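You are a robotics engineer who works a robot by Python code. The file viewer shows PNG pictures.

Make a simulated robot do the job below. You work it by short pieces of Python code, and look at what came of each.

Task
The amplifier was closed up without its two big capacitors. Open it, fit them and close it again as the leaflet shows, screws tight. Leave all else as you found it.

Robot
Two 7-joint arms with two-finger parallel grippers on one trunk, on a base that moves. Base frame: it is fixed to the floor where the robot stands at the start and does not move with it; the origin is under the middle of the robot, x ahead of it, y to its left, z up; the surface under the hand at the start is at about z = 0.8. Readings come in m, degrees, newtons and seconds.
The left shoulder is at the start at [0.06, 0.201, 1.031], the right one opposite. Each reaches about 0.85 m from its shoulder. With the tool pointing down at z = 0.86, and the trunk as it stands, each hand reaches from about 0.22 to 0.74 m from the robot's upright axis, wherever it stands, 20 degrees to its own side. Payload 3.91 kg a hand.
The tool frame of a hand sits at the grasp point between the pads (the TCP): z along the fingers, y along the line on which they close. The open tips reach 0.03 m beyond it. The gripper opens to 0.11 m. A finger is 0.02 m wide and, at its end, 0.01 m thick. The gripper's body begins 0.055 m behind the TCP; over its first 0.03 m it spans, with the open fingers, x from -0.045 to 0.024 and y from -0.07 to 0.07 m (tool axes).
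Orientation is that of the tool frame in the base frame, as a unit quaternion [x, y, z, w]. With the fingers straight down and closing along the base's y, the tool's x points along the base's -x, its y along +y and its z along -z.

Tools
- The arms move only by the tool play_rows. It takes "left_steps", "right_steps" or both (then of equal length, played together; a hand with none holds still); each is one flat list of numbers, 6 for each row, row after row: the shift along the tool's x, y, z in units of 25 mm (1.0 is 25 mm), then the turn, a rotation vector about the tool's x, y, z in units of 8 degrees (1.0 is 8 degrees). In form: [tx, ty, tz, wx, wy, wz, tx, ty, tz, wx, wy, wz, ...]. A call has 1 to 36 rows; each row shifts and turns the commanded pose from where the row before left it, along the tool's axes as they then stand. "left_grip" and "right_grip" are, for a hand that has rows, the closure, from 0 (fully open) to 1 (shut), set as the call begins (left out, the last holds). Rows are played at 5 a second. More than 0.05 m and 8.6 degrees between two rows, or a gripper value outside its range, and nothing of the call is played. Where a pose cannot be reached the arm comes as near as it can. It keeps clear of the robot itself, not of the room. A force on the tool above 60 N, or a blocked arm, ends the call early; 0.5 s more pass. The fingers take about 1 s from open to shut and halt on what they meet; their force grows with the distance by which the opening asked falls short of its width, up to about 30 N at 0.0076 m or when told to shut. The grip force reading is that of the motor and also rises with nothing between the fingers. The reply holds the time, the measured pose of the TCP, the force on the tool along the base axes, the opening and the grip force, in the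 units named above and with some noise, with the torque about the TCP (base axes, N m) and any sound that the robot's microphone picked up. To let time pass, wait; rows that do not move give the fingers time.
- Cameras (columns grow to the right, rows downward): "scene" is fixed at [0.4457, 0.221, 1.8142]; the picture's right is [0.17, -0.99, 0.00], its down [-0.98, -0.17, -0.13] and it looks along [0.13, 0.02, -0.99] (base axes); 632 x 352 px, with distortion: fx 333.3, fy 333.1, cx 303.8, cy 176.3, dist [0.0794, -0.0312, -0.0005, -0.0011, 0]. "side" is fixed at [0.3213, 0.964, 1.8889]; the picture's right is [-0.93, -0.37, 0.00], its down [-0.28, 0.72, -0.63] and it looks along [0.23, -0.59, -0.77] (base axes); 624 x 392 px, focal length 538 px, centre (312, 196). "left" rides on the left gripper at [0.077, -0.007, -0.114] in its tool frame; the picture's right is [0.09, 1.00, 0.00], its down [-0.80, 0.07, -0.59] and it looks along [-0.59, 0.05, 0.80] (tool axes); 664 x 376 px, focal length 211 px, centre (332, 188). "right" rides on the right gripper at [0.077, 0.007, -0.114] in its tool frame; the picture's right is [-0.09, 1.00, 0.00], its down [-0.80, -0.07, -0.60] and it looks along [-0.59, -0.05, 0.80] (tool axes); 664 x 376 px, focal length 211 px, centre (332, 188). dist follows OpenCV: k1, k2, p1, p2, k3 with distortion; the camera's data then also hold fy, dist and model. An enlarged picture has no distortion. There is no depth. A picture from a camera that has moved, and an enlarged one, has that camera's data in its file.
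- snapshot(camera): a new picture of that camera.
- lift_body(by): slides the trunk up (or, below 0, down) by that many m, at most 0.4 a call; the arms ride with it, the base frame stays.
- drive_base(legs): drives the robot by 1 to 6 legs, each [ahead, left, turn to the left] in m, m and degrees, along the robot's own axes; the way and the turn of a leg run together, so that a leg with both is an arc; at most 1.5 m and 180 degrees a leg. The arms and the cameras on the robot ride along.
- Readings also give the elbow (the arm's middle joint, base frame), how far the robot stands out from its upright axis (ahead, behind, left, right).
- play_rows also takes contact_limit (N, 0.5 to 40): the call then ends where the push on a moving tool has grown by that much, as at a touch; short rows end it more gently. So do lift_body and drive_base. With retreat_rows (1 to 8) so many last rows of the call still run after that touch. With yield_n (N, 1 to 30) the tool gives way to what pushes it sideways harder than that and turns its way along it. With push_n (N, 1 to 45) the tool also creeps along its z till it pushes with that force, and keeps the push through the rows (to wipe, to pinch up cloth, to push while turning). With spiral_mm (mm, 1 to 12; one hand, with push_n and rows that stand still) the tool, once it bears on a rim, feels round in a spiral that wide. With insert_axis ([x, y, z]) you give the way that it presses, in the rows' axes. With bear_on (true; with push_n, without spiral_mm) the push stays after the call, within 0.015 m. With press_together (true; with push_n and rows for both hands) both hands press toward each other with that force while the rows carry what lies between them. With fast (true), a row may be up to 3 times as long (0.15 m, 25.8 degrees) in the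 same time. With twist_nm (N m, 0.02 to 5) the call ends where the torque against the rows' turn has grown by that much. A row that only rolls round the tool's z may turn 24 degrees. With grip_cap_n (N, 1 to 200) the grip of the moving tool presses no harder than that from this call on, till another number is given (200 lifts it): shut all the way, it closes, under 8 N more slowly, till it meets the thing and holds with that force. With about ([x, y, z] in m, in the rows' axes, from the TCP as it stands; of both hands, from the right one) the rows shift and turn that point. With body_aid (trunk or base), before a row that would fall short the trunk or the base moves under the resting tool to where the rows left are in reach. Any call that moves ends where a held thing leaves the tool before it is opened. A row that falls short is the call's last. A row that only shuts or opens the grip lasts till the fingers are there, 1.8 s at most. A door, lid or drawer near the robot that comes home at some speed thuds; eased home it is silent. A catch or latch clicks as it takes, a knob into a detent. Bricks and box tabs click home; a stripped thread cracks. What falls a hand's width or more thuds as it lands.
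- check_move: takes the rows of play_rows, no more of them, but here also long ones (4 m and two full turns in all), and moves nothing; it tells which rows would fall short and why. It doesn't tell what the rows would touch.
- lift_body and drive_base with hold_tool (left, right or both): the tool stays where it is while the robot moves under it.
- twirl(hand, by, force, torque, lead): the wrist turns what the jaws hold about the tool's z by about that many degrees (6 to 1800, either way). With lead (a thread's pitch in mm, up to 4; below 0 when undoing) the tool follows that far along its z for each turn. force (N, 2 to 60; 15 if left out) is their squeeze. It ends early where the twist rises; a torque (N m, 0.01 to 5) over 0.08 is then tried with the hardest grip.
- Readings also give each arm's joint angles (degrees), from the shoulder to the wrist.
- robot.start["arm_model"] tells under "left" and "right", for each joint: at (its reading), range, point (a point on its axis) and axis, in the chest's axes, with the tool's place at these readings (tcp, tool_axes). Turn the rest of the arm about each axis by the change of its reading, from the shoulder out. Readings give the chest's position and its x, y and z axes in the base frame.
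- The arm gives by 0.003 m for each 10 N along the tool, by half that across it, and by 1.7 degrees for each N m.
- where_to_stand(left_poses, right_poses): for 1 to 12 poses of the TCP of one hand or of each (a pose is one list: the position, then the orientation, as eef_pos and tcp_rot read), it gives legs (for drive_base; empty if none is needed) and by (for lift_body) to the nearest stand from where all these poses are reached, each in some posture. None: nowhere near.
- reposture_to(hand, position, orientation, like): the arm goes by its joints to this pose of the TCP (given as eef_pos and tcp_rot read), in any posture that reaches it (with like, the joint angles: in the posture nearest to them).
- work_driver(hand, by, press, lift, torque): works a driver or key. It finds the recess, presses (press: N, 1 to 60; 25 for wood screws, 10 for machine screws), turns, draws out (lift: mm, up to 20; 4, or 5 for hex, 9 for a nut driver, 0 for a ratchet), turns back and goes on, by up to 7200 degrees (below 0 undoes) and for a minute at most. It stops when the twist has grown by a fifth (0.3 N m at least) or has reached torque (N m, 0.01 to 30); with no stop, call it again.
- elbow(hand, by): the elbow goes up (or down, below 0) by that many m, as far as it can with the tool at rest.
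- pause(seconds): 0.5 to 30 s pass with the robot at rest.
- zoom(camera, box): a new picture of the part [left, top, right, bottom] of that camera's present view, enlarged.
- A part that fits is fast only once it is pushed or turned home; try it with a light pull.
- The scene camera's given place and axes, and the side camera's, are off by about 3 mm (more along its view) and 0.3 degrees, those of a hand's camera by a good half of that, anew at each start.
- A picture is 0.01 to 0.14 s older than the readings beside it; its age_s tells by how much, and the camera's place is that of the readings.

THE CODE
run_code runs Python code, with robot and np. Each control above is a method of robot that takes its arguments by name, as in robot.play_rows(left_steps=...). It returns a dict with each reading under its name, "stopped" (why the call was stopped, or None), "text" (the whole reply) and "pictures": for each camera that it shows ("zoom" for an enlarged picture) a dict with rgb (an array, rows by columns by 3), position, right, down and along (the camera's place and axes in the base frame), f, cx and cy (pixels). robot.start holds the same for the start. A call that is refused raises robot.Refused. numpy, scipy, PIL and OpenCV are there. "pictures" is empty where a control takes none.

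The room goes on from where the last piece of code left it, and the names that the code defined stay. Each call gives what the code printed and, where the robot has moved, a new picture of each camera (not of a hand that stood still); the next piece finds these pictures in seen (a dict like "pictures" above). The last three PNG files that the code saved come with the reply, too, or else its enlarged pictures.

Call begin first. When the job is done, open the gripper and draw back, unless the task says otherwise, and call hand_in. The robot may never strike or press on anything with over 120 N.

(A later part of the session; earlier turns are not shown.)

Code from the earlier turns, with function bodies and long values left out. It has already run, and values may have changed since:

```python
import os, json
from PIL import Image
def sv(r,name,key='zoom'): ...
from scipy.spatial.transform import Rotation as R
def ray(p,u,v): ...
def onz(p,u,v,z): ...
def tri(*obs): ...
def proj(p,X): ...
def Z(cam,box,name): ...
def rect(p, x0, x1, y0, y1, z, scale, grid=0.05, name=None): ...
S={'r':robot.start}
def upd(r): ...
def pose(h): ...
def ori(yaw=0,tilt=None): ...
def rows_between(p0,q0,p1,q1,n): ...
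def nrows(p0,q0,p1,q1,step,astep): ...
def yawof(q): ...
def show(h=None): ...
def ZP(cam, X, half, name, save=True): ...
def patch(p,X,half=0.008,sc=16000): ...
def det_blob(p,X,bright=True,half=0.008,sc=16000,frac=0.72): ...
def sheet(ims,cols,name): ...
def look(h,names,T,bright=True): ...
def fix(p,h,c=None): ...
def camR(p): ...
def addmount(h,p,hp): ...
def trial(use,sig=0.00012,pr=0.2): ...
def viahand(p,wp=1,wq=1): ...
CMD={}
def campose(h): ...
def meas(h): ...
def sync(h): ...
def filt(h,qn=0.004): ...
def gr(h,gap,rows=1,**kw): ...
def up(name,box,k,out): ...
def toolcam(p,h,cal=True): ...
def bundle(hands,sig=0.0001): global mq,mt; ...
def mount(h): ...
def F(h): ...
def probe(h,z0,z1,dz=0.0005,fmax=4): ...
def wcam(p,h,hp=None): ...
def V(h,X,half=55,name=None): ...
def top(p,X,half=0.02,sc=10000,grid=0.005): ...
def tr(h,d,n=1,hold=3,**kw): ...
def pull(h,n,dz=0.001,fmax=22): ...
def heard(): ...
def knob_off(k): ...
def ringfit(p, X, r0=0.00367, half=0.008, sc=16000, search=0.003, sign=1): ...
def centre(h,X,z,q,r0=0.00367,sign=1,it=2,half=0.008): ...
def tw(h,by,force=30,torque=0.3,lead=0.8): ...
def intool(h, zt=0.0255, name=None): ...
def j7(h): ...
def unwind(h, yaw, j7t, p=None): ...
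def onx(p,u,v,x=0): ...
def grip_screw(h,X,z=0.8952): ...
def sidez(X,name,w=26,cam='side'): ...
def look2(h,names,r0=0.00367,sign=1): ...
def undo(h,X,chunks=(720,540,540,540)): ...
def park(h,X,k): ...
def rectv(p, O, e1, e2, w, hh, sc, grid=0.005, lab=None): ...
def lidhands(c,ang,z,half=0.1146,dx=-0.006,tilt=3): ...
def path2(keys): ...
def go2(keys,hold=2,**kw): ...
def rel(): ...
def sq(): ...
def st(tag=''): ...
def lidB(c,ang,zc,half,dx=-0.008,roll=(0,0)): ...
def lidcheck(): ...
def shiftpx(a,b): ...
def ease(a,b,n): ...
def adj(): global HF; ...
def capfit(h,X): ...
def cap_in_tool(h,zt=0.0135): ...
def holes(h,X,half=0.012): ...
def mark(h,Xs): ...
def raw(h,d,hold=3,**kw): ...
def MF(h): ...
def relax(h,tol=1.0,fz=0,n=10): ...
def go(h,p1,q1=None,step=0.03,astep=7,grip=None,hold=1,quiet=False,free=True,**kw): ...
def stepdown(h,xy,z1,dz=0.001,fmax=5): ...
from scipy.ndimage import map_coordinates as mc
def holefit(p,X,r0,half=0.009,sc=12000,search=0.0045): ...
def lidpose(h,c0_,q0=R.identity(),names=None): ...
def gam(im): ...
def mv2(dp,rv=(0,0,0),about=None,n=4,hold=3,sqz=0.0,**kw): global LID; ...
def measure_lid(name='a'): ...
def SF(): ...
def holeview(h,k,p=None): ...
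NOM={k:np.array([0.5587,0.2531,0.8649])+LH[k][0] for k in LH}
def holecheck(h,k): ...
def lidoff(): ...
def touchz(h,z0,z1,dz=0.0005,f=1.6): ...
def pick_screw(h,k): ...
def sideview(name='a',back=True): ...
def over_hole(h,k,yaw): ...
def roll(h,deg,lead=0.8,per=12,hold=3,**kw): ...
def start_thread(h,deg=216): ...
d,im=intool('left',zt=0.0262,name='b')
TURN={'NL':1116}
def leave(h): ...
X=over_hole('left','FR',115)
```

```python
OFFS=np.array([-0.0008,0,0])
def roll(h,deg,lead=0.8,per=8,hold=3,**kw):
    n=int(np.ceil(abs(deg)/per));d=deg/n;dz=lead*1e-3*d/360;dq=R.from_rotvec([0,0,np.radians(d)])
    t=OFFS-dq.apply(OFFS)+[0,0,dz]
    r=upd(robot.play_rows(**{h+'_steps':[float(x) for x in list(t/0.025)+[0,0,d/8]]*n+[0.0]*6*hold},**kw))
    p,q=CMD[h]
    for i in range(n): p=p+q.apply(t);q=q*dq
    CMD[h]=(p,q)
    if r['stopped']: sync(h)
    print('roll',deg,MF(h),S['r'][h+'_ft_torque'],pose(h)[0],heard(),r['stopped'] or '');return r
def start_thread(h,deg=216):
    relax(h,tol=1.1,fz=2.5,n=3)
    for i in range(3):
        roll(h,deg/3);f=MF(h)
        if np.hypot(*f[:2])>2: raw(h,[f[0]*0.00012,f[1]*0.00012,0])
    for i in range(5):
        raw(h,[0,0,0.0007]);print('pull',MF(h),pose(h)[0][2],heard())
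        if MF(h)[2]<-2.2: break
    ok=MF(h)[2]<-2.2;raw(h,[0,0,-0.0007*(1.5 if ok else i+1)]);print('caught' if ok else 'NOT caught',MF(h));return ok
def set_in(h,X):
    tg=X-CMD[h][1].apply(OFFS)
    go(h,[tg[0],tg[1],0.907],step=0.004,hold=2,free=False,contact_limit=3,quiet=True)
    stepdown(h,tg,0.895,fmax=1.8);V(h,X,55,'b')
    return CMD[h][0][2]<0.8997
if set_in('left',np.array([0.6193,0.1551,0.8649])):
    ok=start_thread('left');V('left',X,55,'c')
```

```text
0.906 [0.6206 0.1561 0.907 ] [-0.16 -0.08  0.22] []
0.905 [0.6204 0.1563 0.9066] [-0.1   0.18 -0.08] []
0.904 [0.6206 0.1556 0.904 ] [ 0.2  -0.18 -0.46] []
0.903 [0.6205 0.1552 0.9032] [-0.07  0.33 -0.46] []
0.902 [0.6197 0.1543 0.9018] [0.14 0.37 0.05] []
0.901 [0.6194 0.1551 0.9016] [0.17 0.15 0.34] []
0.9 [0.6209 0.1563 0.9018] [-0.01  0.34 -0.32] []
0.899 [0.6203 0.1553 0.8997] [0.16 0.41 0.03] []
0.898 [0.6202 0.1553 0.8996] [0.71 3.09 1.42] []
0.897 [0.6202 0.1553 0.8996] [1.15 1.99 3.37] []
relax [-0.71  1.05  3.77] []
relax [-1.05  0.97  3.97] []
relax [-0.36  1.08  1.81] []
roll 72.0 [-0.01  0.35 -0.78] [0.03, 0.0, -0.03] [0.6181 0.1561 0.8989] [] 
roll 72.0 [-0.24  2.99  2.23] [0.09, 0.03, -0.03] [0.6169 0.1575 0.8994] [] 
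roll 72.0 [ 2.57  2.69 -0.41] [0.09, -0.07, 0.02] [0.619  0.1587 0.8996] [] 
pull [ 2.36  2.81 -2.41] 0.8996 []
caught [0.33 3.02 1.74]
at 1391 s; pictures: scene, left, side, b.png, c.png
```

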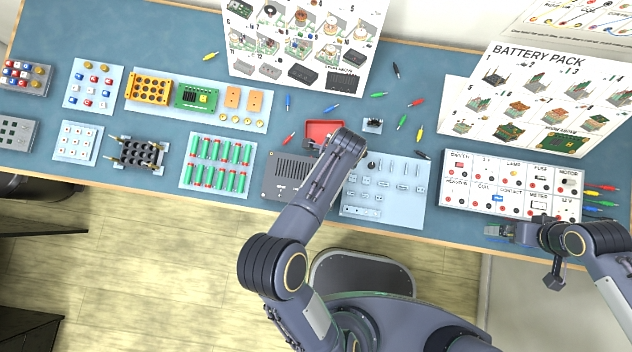

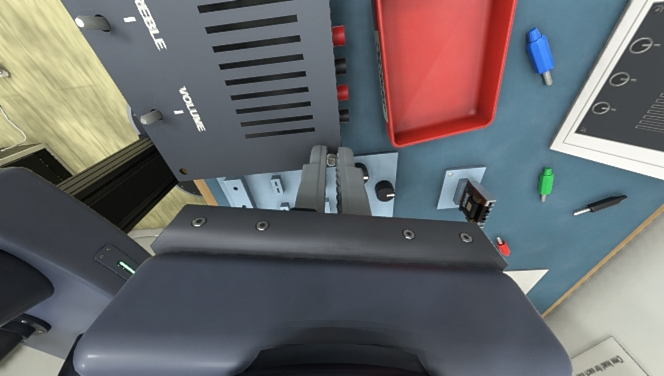

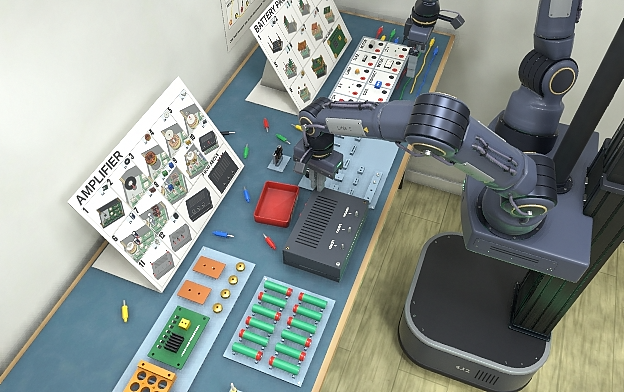

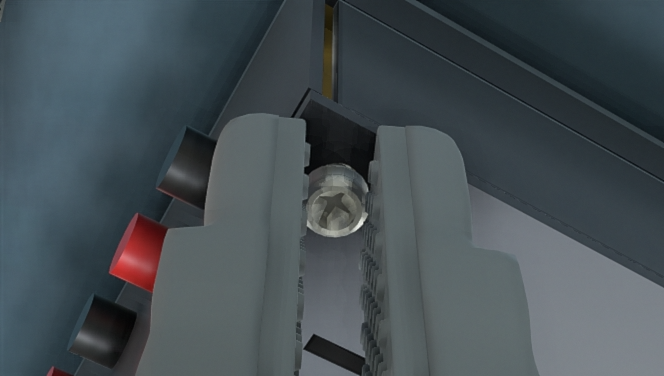

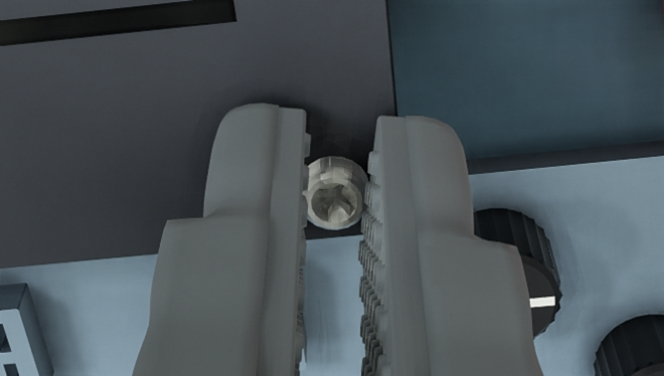

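```python
relax('left',tol=1.2,n=4)
r=tw('left',900,force=25,torque=0.08,lead=0.8);TURN['FR']=1116
d,im=intool('left',zt=0.0262,name='d')
if not r['stopped']:
    leave('left');sidez(NOM['FR'],'c',18)
    d=pick_screw('left','H2')
    X=over_hole('left','NR',100)
    os.remove('d.png');os.remove('a.png')
```

```text
relax [2.   3.61 1.72] []
relax [ 0.52  0.43 -0.6 ] []
['stops so far: 1', 'fingers rolled: 900.0', 'strokes: 6'] | stopped: None
left [0.62   0.1578 0.8964] ypr [-101.6   -0.8    0.2] F [-0.9, 0.7, 0.2] T [0.04, -0.03, -0.03] gap 0.0145 gf 0.1 | t 1447.5 
ring in tool [ 0.75 -0.07 26.19] r 3.59 score 7.9
left [0.6208 0.1566 0.935 ] ypr [-0.1  0.2 -0.1] F [-1.0, 0.0, 0.7] T [0.02, -0.01, 0.01] gap 0.0183 gf 0.1 | t 1451.1 
seen [0.503  0.0462 0.8193] off mm [1.02 0.28] r 3.65 score 9.3
seen [0.5018 0.0465 0.8193] off mm [-1.16  0.27] r 3.62 score 8.4
touch at 0.8457 [0.08 0.72 1.98]
ring in tool [-0.02  0.31 26.2 ] r 3.59 score 8.7
left [0.5021 0.0457 0.8472] ypr [ 0.  -0.2  0. ] F [-0.5, 0.5, -0.2] T [-0.01, 0.0, 0.0] gap 0.0076 gf 30.1 | t 1463.2 
left [0.5026 0.0463 0.8751] ypr [-0.1 -0.2  0. ] F [-0.3, -0.4, -0.3] T [0.04, -0.02, -0.02] gap 0.0076 gf 30.4 | t 1465.8 
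ring in tool [-2.59  0.14 26.2 ] r 3.56 score 2.2
hole [0.4969 0.1572 0.8649] off [-0.79  0.06] 7.7
hole [0.4971 0.1572 0.8649] off [0.17 0.06] 7.6
[-25.0, 21.3, -31.4, 115.4, -12.9, 45.2, 104.4]
at 1474 s; pictures: scene, left, side, c.png, b.png
```

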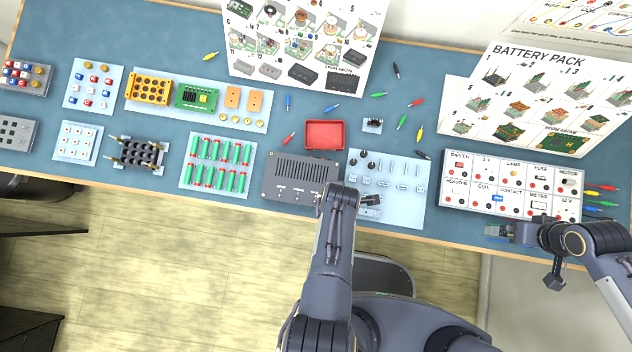

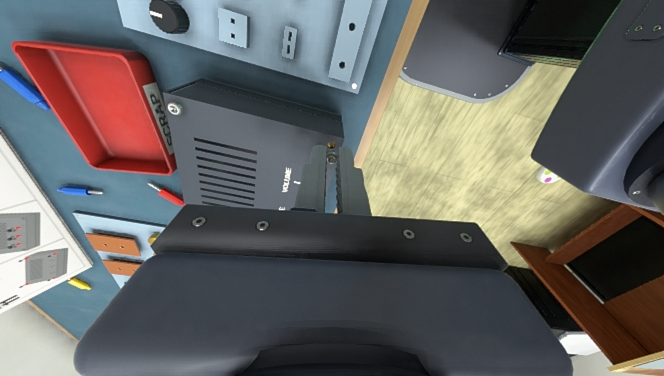

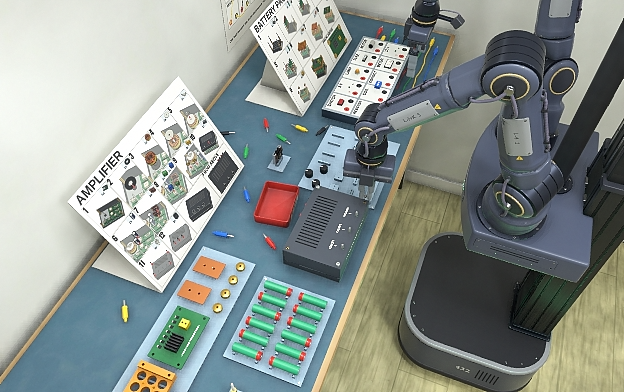

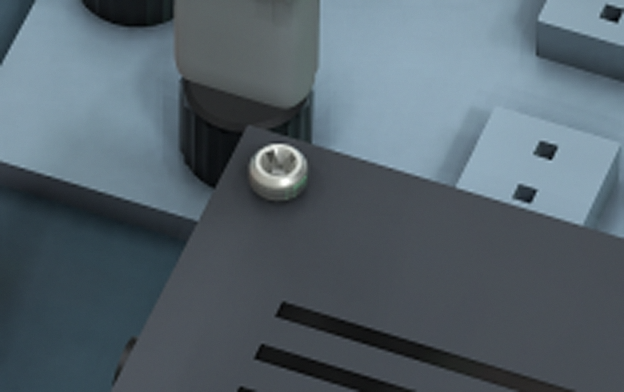

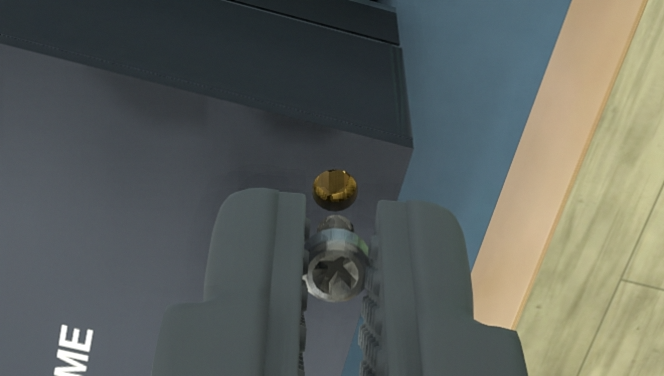

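```python
OFFS=np.array([0.0006,0,0]);ok=False
if set_in('left',np.array([0.4971,0.1572,0.8649])):
    ok=start_thread('left');V('left',X,55,'c')
```

```text
0.906 [0.4961 0.1586 0.9056] [-0.01 -0.04 -0.4 ] []
0.905 [0.4981 0.1593 0.9045] [ 0.11 -0.07  0.29] []
0.904 [0.4975 0.1575 0.9031] [-0.05  0.43  0.08] []
0.903 [0.4972 0.1573 0.9027] [-0.04  0.04  0.09] []
0.902 [0.4969 0.1582 0.9016] [ 0.11 -0.1   0.25] []
0.901 [0.4974 0.1581 0.9003] [ 0.04 -0.03 -0.35] []
0.9 [0.4978 0.1575 0.9021] [ 0.03 -0.03  0.31] []
0.899 [0.4971 0.1586 0.899 ] [-0.18  0.36 -1.77] []
0.898 [0.4971 0.1586 0.899 ] [ 0.27 -1.81  1.37] []
0.897 [0.4971 0.1586 0.8989] [-1.77 -2.88  4.82] []
relax [-0.4  -0.07  4.64] []
relax [ 0.15 -0.17  1.83] []
roll 72.0 [-2.62  1.47  2.82] [0.07, 0.09, 0.01] [0.4974 0.1584 0.8987] [] 
roll 72.0 [-0.84  2.82  1.04] [0.07, 0.0, 0.03] [0.4975 0.1581 0.8985] [] 
roll 72.0 [-0.05  2.18 -0.63] [0.07, 0.03, -0.02] [0.4975 0.1578 0.8976] [] 
pull [ 0.2   0.49 -0.95] 0.8976 []
pull [ 0.78 -0.03 -4.32] 0.8977 []
caught [ 0.25 -0.48 -1.59]
at 1498 s; pictures: scene, left, side, b.png, c.png
```

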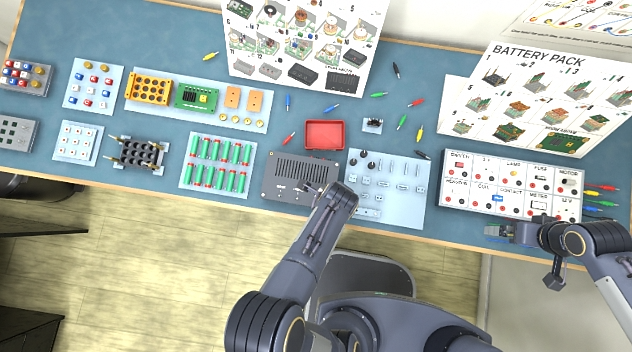

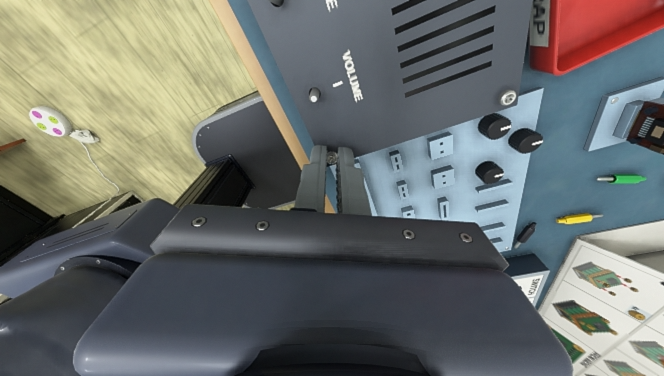

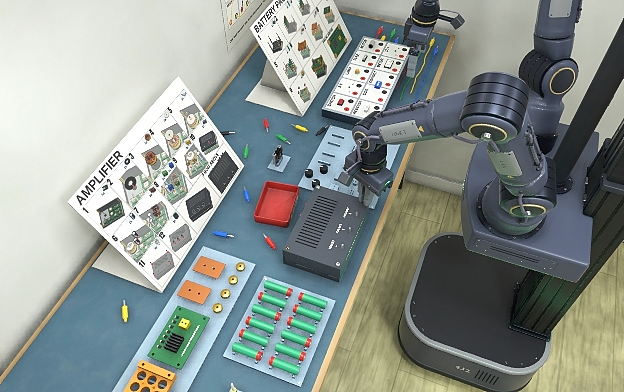

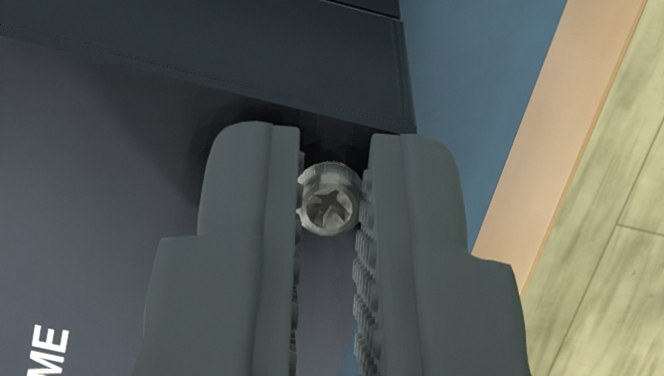

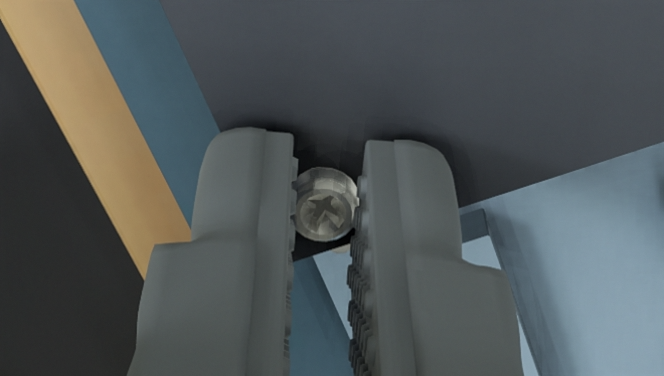

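```python
relax('left',tol=1.2,n=3)
r=tw('left',900,force=25,torque=0.08,lead=0.8);TURN['NR']=1116
d,im=intool('left',zt=0.0262)
if not r['stopped']:
    leave('left');sidez(NOM['NR'],'c',18)
    d=pick_screw('left','H3')
    X=over_hole('left','FL',120)
    os.remove('a.png')
```

```text
relax [ 0.44  0.08 -1.26] []
relax [ 0.84 -0.05 -0.93] []
['stops so far: 1', 'fingers rolled: 900.0', 'strokes: 6'] | stopped: None
left [0.496  0.1587 0.8976] ypr [-117.1   -0.5    0.2] F [-0.5, -0.9, 0.1] T [0.04, 0.0, 0.0] gap 0.0147 gf 0.0 | t 1556.4 
ring in tool [ 0.76  0.26 26.19] r 3.84 score 7.1
left [0.4981 0.1596 0.9343] ypr [-0.  -0.1  0.2] F [-0.8, -0.8, 0.2] T [0.0, 0.0, 0.0] gap 0.0184 gf 0.1 | t 1560.2 
seen [0.5012 0.0189 0.8193] off mm [-0.73  0.95] r 3.62 score 9.3
seen [0.5021 0.0191 0.8193] off mm [0.92 0.2 ] r 3.62 score 9.5
touch at 0.8456 [ 0.66 -0.83  1.83]
ring in tool [ 1.41  0.13 26.2 ] r 3.59 score 9.1
ring in tool [ 0.53 -0.22 26.2 ] r 3.59 score 9.4
left [0.5018 0.0187 0.8468] ypr [ 0.  -0.2 -0.2] F [1.6, 0.4, 1.2] T [0.04, -0.07, -0.03] gap 0.0078 gf 29.9 | t 1572.7 
left [0.5012 0.0196 0.8736] ypr [ 0.  -0.1 -0.2] F [0.1, -0.5, 0.1] T [0.01, 0.01, -0.01] gap 0.0078 gf 29.7 | t 1575.3 
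ring in tool [ 0.94  0.13 26.2 ] r 3.75 score 4.0
hole [0.6202 0.3496 0.8649] off [0.48 0.54] 7.7
hole [0.6199 0.3497 0.8649] off [-0.31  0.02] 7.7
[4.3, 39.1, -30.7, 73.5, 1.3, 62.2, 92.0]
at 1585 s; pictures: scene, left, side, c.png, b.png
```

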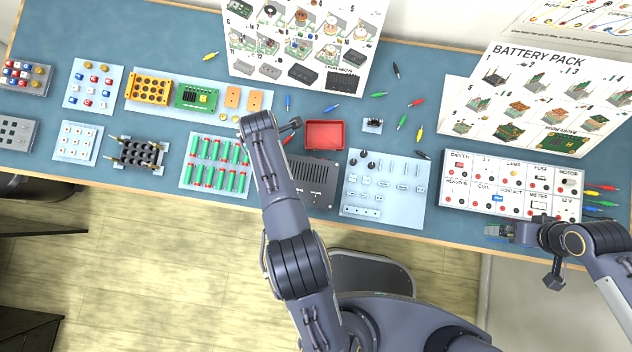

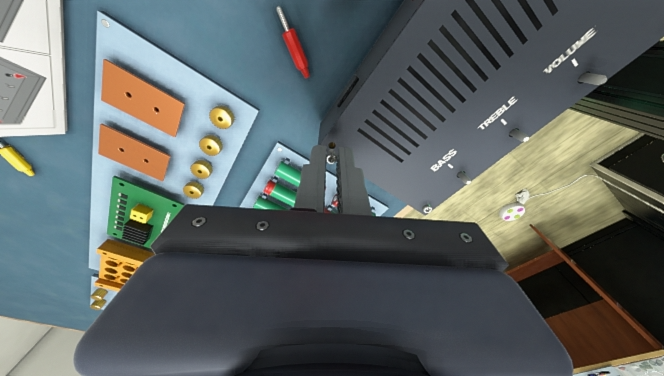

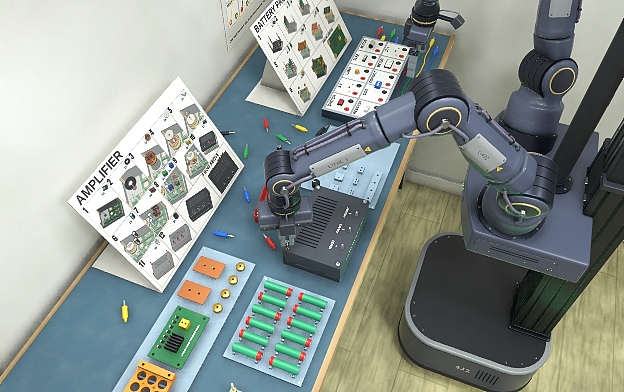

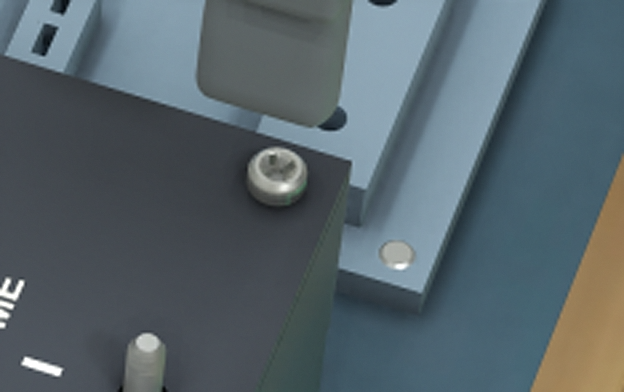

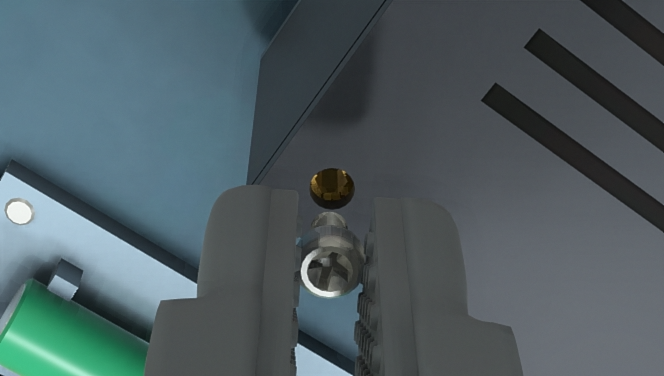

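```python
OFFS=np.array([0.0006,0,0]);ok=False
if set_in('left',np.array([0.6200,0.3497,0.8649])):
    ok=start_thread('left')
if ok:
    relax('left',tol=1.2,n=3)
    r=tw('left',900,force=25,torque=0.08,lead=0.8);TURN['FL']=1116
    d,im=intool('left',zt=0.0262,name='c')
```

```text
0.906 [0.6173 0.3497 0.905 ] [-0.04  0.01 -0.43] []
0.905 [0.6195 0.3499 0.9049] [-0.07 -0.24  0.18] []
0.904 [0.6204 0.3505 0.9026] [ 0.4   0.15 -0.09] []
0.903 [0.6191 0.3494 0.9015] [ 0.21  0.02 -0.12] []
0.902 [0.6205 0.3498 0.9008] [-0.22 -0.13 -0.11] []
0.901 [0.6184 0.3494 0.8995] [-0.29 -0.18 -0.13] []
0.9 [0.6191 0.3489 0.899 ] [-0.52 -1.56 -0.36] []
0.899 [0.6192 0.3489 0.899 ] [-2.03 -1.78 -0.17] []
0.898 [0.6192 0.3489 0.899 ] [-3.07 -1.78  1.8 ] []
0.897 [0.6193 0.3489 0.8989] [-3.28 -2.02  4.15] []
relax [-1.48 -1.35  3.94] []
relax [1.73 1.54 2.15] []
relax [0.   0.13 4.08] []
roll 72.0 [ 0.8  -0.79  3.23] [-0.03, 0.0, -0.01] [0.6208 0.3497 0.8974] [] 
roll 72.0 [0.54 1.23 0.65] [0.12, -0.02, 0.01] [0.6201 0.3491 0.8984] [] 
roll 72.0 [-0.89  2.31  2.92] [0.07, -0.04, 0.01] [0.6195 0.348  0.8971] [] 
pull [-0.09  2.12  0.34] 0.897 []
pull [ 0.14  0.18 -2.55] 0.8971 []
caught [ 0.07 -1.7  -0.62]
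relax [ 0.92 -1.61 -0.25] []
relax [ 0.85 -1.68 -0.3 ] []
relax [ 0.73 -1.34  1.97] []
['stops so far: 1', 'fingers rolled: 900.0', 'strokes: 6'] | stopped: None
left [0.6201 0.3494 0.8957] ypr [-96.8  -0.4  -1. ] F [0.3, -0.2, -0.4] T [0.0, 0.01, 0.0] gap 0.0154 gf 0.1 | t 1668.0 
ring in tool [ 0.3  -0.02 26.2 ] r 3.59 score 11.8
at 1668 s; pictures: scene, left, side, b.png, c.png
```

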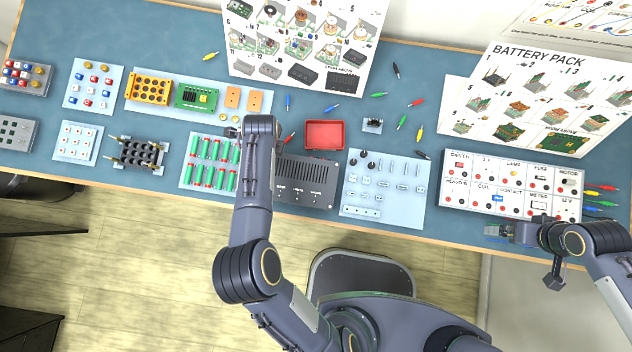

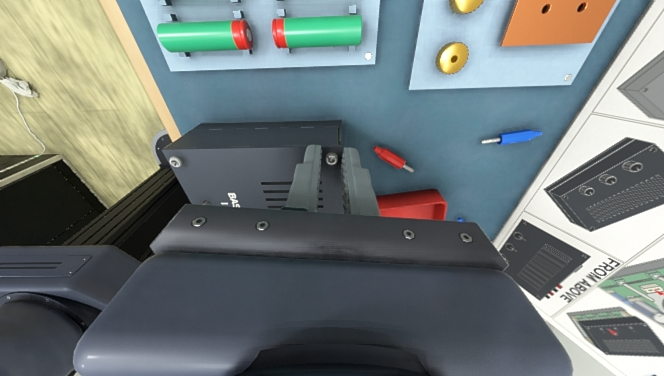

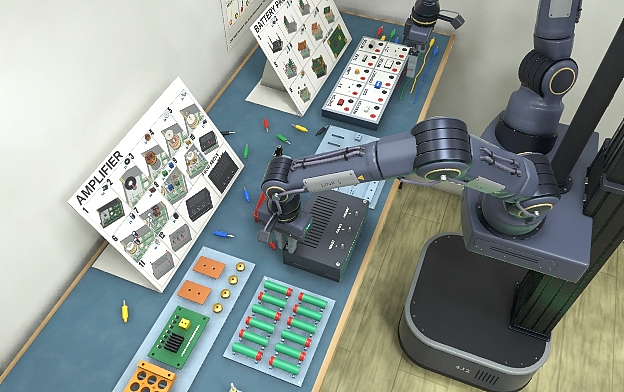

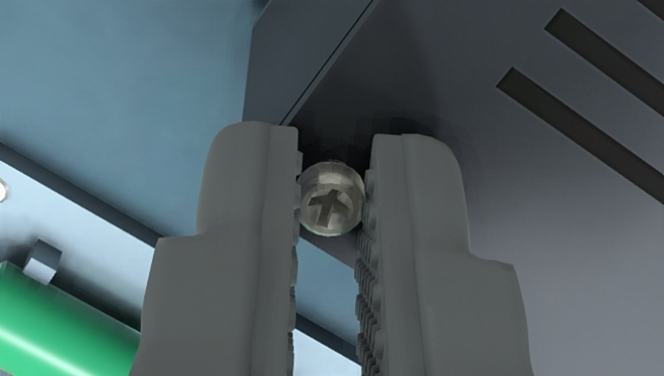

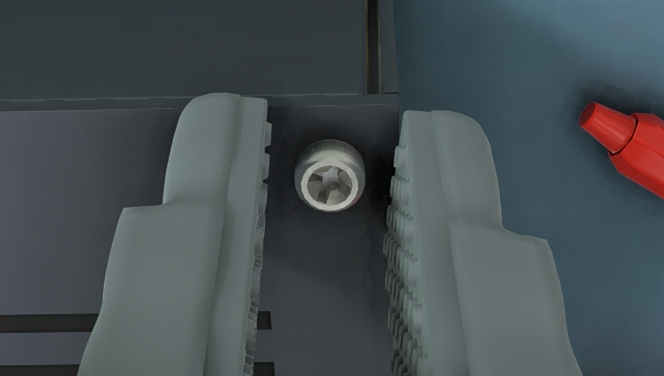

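```python
def cross_angle(h,X):
    p=V(h,X);W,im,r,s=ringfit(p,X,0.00362);im=patch(p,W,0.006,30000);return im
c=CMD['left'][0];go('left',[0.6198,0.3492,0.8963],ori(yawof(CMD['left'][1])[0]),step=0.001,free=False)
r=tw('left',720,force=30,torque=0.12,lead=0.8)
d,im=intool('left',zt=0.0262,name='c');Image.fromarray(cross_angle('left',np.array([0.6198,0.3492,0.869]))).save('a.png')
```

```text
left [0.6193 0.349  0.8975] ypr [-96.8   0.4   0.1] F [-0.5, 0.1, -0.3] T [-0.01, 0.01, 0.01] gap 0.0154 gf 0.0 | t 1669.1 
['stops so far: 1', 'fingers rolled: 617.0', 'strokes: 6', 'stopped: the twist at the wrist rose to the torque asked for'] | stopped: the twist at the wrist rose to the torque asked for
left [0.619  0.3485 0.8968] ypr [46.9 -0.3  0.4] F [-0.9, 0.4, 0.6] T [-0.01, -0.04, 0.03] gap 0.0145 gf 0.1 | t 1722.6 the twist at the wrist rose to the torque asked for
ring in tool [ 0.55 -0.07 26.2 ] r 3.59 score 14.8
at 1723 s; pictures: scene, left, side, c.png, a.png
```

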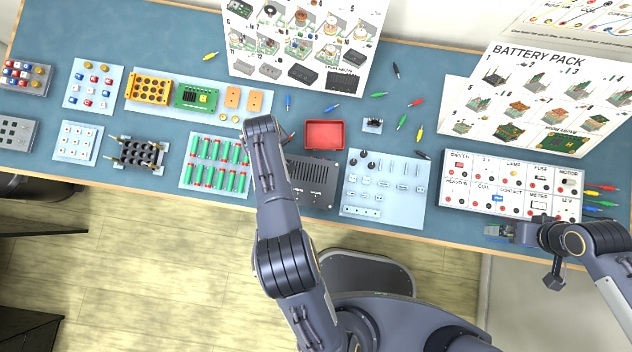

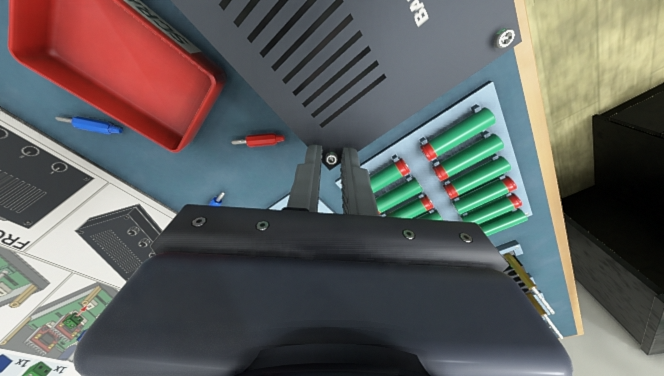

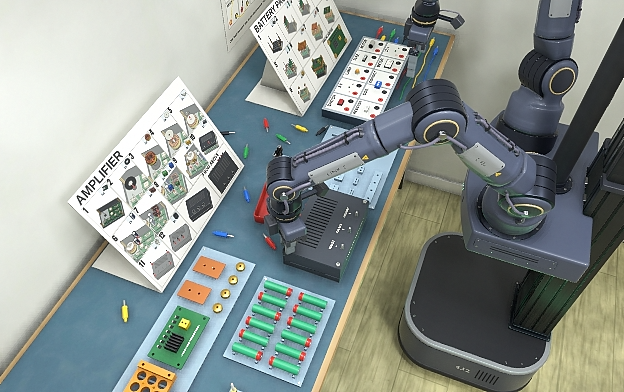

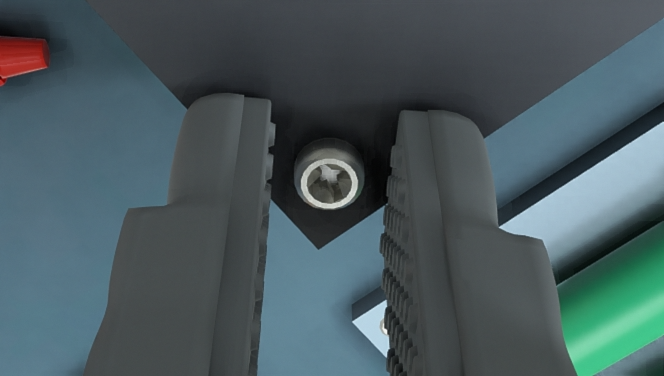

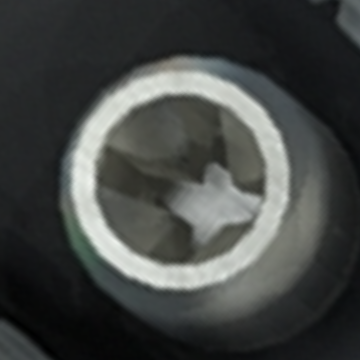

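```python
def Tz(h,n=5):
    v=[]
    for i in range(n):
        upd(robot.pause(seconds=0.5));v.append(S['r'][h+'_ft_torque'][2])
    return round(float(np.mean(v)),3)
Xs=np.array([0.6198,0.3492,0.869]);OFFS=np.zeros(3)
c=CMD['left'][0];q=CMD['left'][1];go('left',[c[0],c[1],0.8985],ori(yawof(q)[0]),step=0.002,free=False,quiet=True)
zc=touchz('left',0.8965,0.891);c=CMD['left'][0];go('left',[c[0],c[1],zc+0.0008],hold=2,free=False,quiet=True)
d,im=intool('left',zt=0.0262);i0=cross_angle('left',Xs);y0=yawof(CMD['left'][1])[0]
gr('left',0,4);relax('left',tol=1.2,n=3);print('T0',Tz('left'),S['r']['left_finger_gap'])
tot=0
for i in range(7):
    roll('left',3,lead=0,hold=1);tot+=3;t=Tz('left');print(tot,t)
    if abs(t)>0.15: break
gr('left',0.016,2);roll('left',-tot,lead=0,hold=2);i1=cross_angle('left',Xs);sheet([i0,i1],2,'a')
```

```text
touch at 0.8953 [-0.27 -0.45  2.38]
ring in tool [-0.38  0.08 26.2 ] r 3.61 score 14.9
T0 0.008 0.0078
roll 3 [ 1.5 -0.4 -0.2] [-0.01, 0.01, 0.05] [0.6188 0.3487 0.8953] [] 
3 -0.0
roll 3 [ 0.7 -0.9 -0.4] [-0.06, 0.0, 0.06] [0.6189 0.3488 0.8953] [] 
6 -0.024
roll 3 [ 0.5 -0.3 -0.1] [-0.05, -0.01, 0.05] [0.619  0.3488 0.8953] [] 
9 -0.006
roll 3 [ 0.6 -2.   0.4] [-0.04, -0.03, 0.05] [0.6201 0.3491 0.895 ] [] 
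12 -0.01
roll 3 [ 0.6  1.3 -0.3] [0.01, 0.05, 0.04] [0.6198 0.3489 0.895 ] [] 
15 0.004
roll 3 [-0.3 -1.1 -0.3] [-0.01, -0.01, -0.01] [0.6199 0.349  0.895 ] [] 
18 0.012
roll 3 [-0.3  2.2  0. ] [0.0, 0.0, 0.01] [0.6199 0.3489 0.895 ] [] 
21 0.01
roll -21 [-0.43  0.49 -0.14] [-0.02, 0.02, -0.02] [0.6202 0.3488 0.8955] []
at 1756 s; pictures: scene, side, a.png
```

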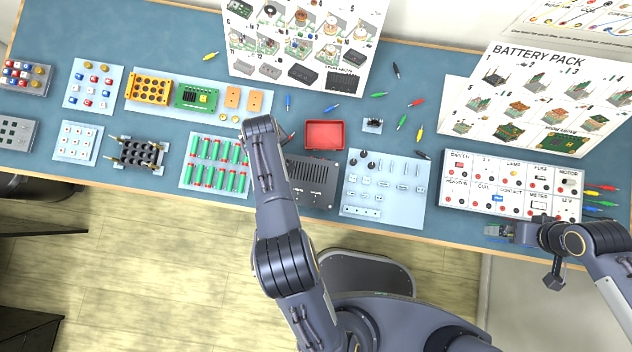

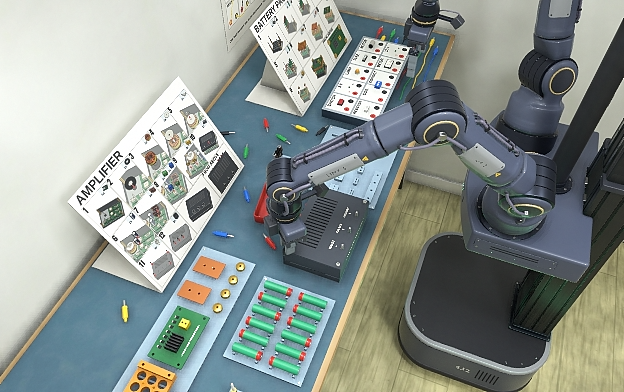

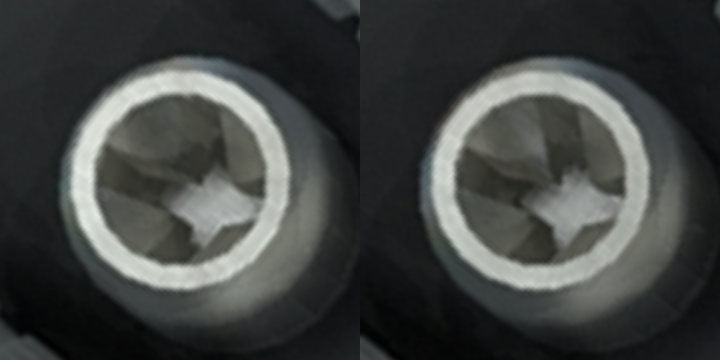

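```python
def xangle(h,k):
    X=NOM[k]+[0,0,0.004];c=CMD[h][0];go(h,[c[0],c[1],max(c[2],0.925)],quiet=True)
    if abs(yawof(CMD[h][1])[0])>1: unwind(h,0,0)
    go(h,[X[0]+0.0767,X[1]+0.0068,0.925],ori(0),hold=2,quiet=True)
    p=V(h,X);W,im,r,s=ringfit(p,X,0.00362);sc=30000;im=patch(p,W,0.006,sc);g=im.astype(np.float32).mean(2)
    th=np.radians(np.arange(0,360,1.0));prof=np.mean([mc(g,[179.5-rr*sc*np.sin(th),179.5+rr*sc*np.cos(th)],order=1) for rr in (0.0017,0.002,0.0023)],0)
    z4=(prof*np.exp(-4j*th)).sum();a=(-np.degrees(np.angle(z4))/4)%90
    print(k,'cross phase',round(a,1),'strength',round(abs(z4)/360,1),'ring r',round(r*1e3,2),W);return im
def at_screw(h,k,yaw=90):
    X=NOM[k]+[0,0,0.004];gr(h,0.018);c=CMD[h][0];go(h,[c[0],c[1],max(c[2],0.925)],quiet=True)
    go(h,[X[0],X[1],0.925],ori(0),quiet=True);go(h,[X[0],X[1],0.91],ori(0),quiet=True,hold=2)
    X,ims=centre(h,X,0.902,ori(0),r0=0.00362)
    go(h,[X[0],X[1],0.9],quiet=True,free=False)
    zc=touchz(h,0.897,0.890);go(h,[X[0],X[1],zc+0.0012],hold=2,quiet=True,free=False);intool(h,zt=0.0266);return X
i0=xangle('left','FL')
at_screw('left','FL');r=tw('left',180,force=30,torque=0.15,lead=0.8)
i1=xangle('left','FL');sheet([i0,i1],2,'a')
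```

```text
left [0.6178 0.3489 0.9252] ypr [ 0.1 -0.1  0.1] F [0.7, 0.2, -0.7] T [0.04, 0.01, 0.01] gap 0.0158 gf 0.0 | t 1758.0 
FL cross phase 80.1 strength 27.7 ring r 3.62 [0.6191 0.3491 0.8689]
seen [0.62   0.3487 0.8689] off mm [ 0.34 -0.44] r 3.68 score 7.3
seen [0.6193 0.3487 0.8689] off mm [-0.78  0.05] r 3.68 score 7.3
touch at 0.8949 [ 0.27 -0.55  2.68]
ring in tool [ 0.55  0.12 26.6 ] r 3.67 score 7.4
['stops so far: 1', 'fingers rolled: 180.0', 'strokes: 3'] | stopped: None
left [0.6194 0.3494 0.8963] ypr [-0.3 -0.1  0. ] F [0.0, -0.5, -0.6] T [0.02, -0.02, 0.0] gap 0.0144 gf 0.1 | t 1786.7 
FL cross phase 64.3 strength 28.0 ring r 3.65 [0.6188 0.3492 0.8689]
at 1789 s; pictures: scene, left, side, a.png
```

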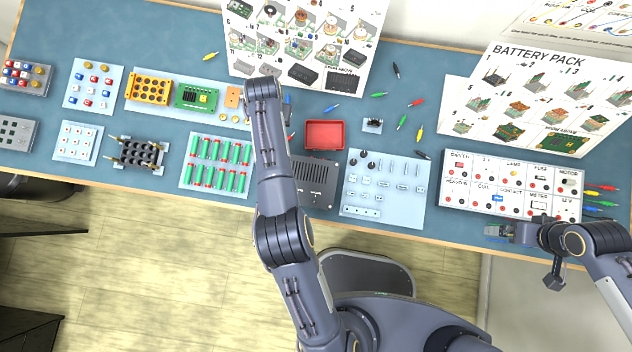

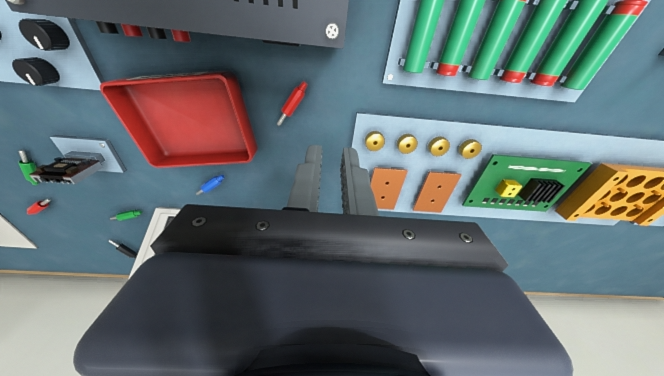

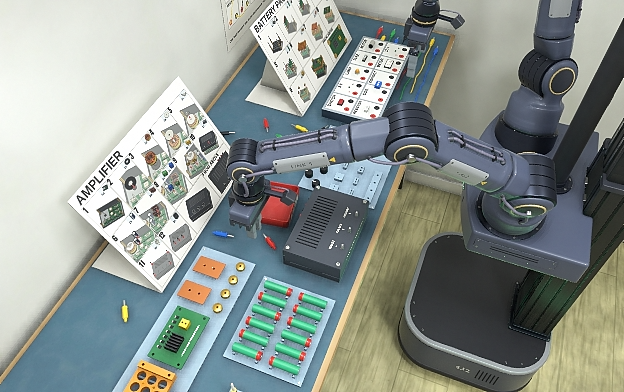

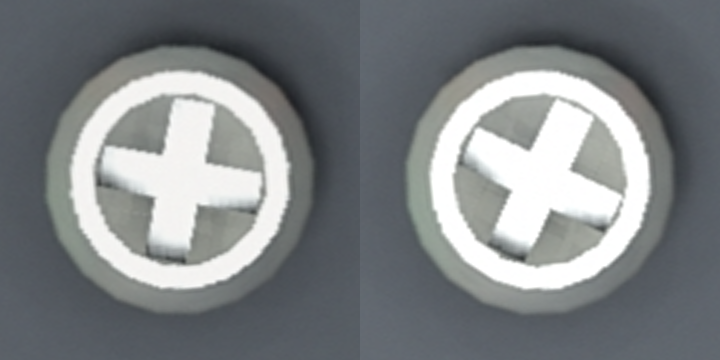

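```python
at_screw('left','FL');r=tw('left',120,force=30,torque=0.12,lead=0.8)
i2=xangle('left','FL');sheet([i1,i2],2,'a')
```

```text
seen [0.618  0.3488 0.8689] off mm [-1.67 -0.25] r 3.62 score 7.6
seen [0.6196 0.3494 0.8689] off mm [1.56 0.55] r 3.65 score 8.2
touch at 0.8946 [ 0.21 -0.6   1.91]
ring in tool [-0.59  0.27 26.6 ] r 3.67 score 8.1
['stops so far: 1', 'fingers rolled: 120.0', 'strokes: 2'] | stopped: None
left [0.6202 0.3505 0.8968] ypr [-120.    -0.3   -0. ] F [0.0, 0.1, -0.1] T [0.0, -0.02, -0.01] gap 0.0148 gf 0.1 | t 1808.4 
left [0.6208 0.3495 0.9245] ypr [-0.2  0.1  0.1] F [0.1, 0.6, -0.6] T [0.01, 0.02, -0.02] gap 0.0148 gf 0.0 | t 1811.5 
FL cross phase 63.7 strength 29.3 ring r 3.62 [0.6199 0.3476 0.8689]
at 1813 s; pictures: scene, side, a.png
```

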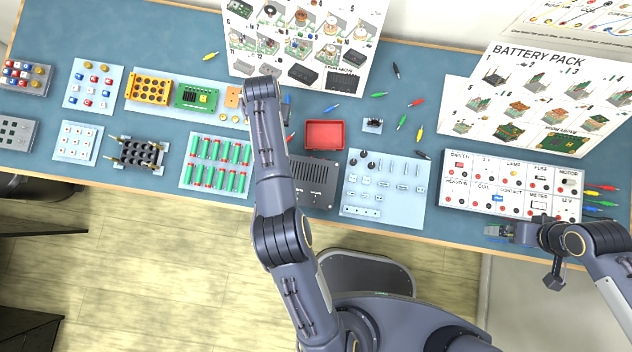

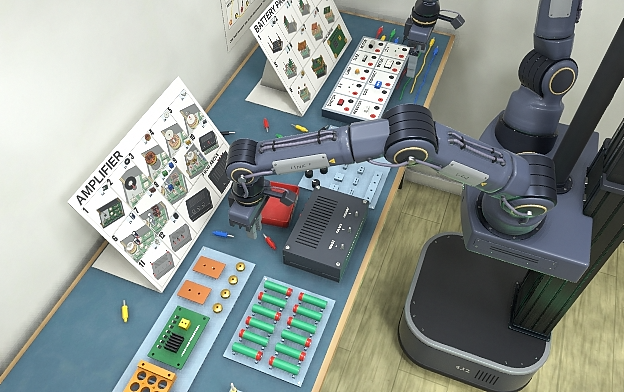

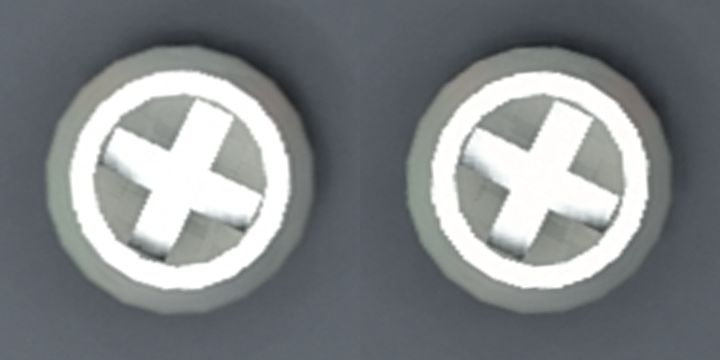

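```python
def at_screw(h,k,lift=0.0012,zs=0.004):
    X=NOM[k]+[0,0,zs];gr(h,0.018);c=CMD[h][0];go(h,[c[0],c[1],max(c[2],0.925)],quiet=True)
    go(h,[X[0],X[1],0.925],ori(0),quiet=True);go(h,[X[0],X[1],0.91],ori(0),quiet=True,hold=2)
    X1,ims=centre(h,X,0.903,ori(0),r0=0.00362,it=1);X2,ims=centre(h,X1,0.902,ori(0),r0=0.00362,it=1);X=(X1+X2)/2
    go(h,[X[0],X[1],0.9],quiet=True,free=False)
    zc=touchz(h,0.897,0.890);go(h,[X[0],X[1],zc+lift],hold=2,quiet=True,free=False);intool(h,zt=0.0254+lift-(zs-0.004));return X
def tighten(k):
    ims=[xangle('left',k)]
    at_screw('left',k,lift=0.0017,zs=0.0051);r=tw('left',720,force=30,torque=0.12,lead=0.8);ims.append(xangle('left',k))
    at_screw('left',k,lift=0.0008);r=tw('left',120,force=30,torque=0.15,lead=0.8);ims.append(xangle('left',k))
    sheet(ims,3,'a')
tighten('NR')
```

```text
NR cross phase 38.9 strength 20.4 ring r 3.65 [0.4974 0.158  0.8689]
seen [0.4975 0.1577 0.87  ] off mm [-0.22  0.64] r 3.62 score 11.2
seen [0.4969 0.1573 0.87  ] off mm [-0.61 -0.41] r 3.65 score 11.5
touch at 0.8964 [0.59 0.26 4.33]
ring in tool [ 0.42 -0.2  26.  ] r 3.59 score 12.7
['stops so far: 1', 'fingers rolled: 320.0', 'strokes: 4', 'stopped: it turns too hard, or the strokes slip, at about 0.10 N m'] | stopped: it turns too hard, or the strokes slip, at about 0.10 N m
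left [0.4966 0.1577 0.8968] ypr [-179.8   -0.2   -0. ] F [-0.5, 0.5, -0.7] T [0.01, -0.04, -0.04] gap 0.0143 gf 0.0 | t 1850.2 it turns too hard, or the strokes slip, at about 0.10 N m
left [0.4973 0.1568 0.9244] ypr [-0.3 -0.1  0.2] F [-0.2, 1.1, -0.7] T [-0.03, -0.03, 0.01] gap 0.0143 gf 0.0 | t 1853.6 
NR cross phase 38.7 strength 17.3 ring r 3.62 [0.4972 0.1566 0.8689]
seen [0.4974 0.1567 0.8689] off mm [-0.33 -0.39] r 3.62 score 11.2
seen [0.4968 0.1574 0.8689] off mm [-0.55  0.67] r 3.62 score 11.5
touch at 0.8952 [-0.09  0.46  2.01]
ring in tool [ 0.03  1.09 26.2 ] r 3.61 score 12.4
['stops so far: 1', 'fingers rolled: 120.0', 'strokes: 2'] | stopped: None
left [0.4969 0.1583 0.8958] ypr [-120.     0.1    0.1] F [-0.1, 0.5, 0.6] T [-0.01, 0.0, 0.0] gap 0.0141 gf 0.0 | t 1873.4 
left [0.4968 0.1585 0.9258] ypr [-0.2 -0.1  0.2] F [-0.4, -0.7, 0.4] T [0.0, -0.04, 0.01] gap 0.0141 gf 0.1 | t 1876.2 
NR cross phase 36.5 strength 14.1 ring r 3.62 [0.497  0.1581 0.8689]
at 1877 s; pictures: scene, left, side, a.png
```

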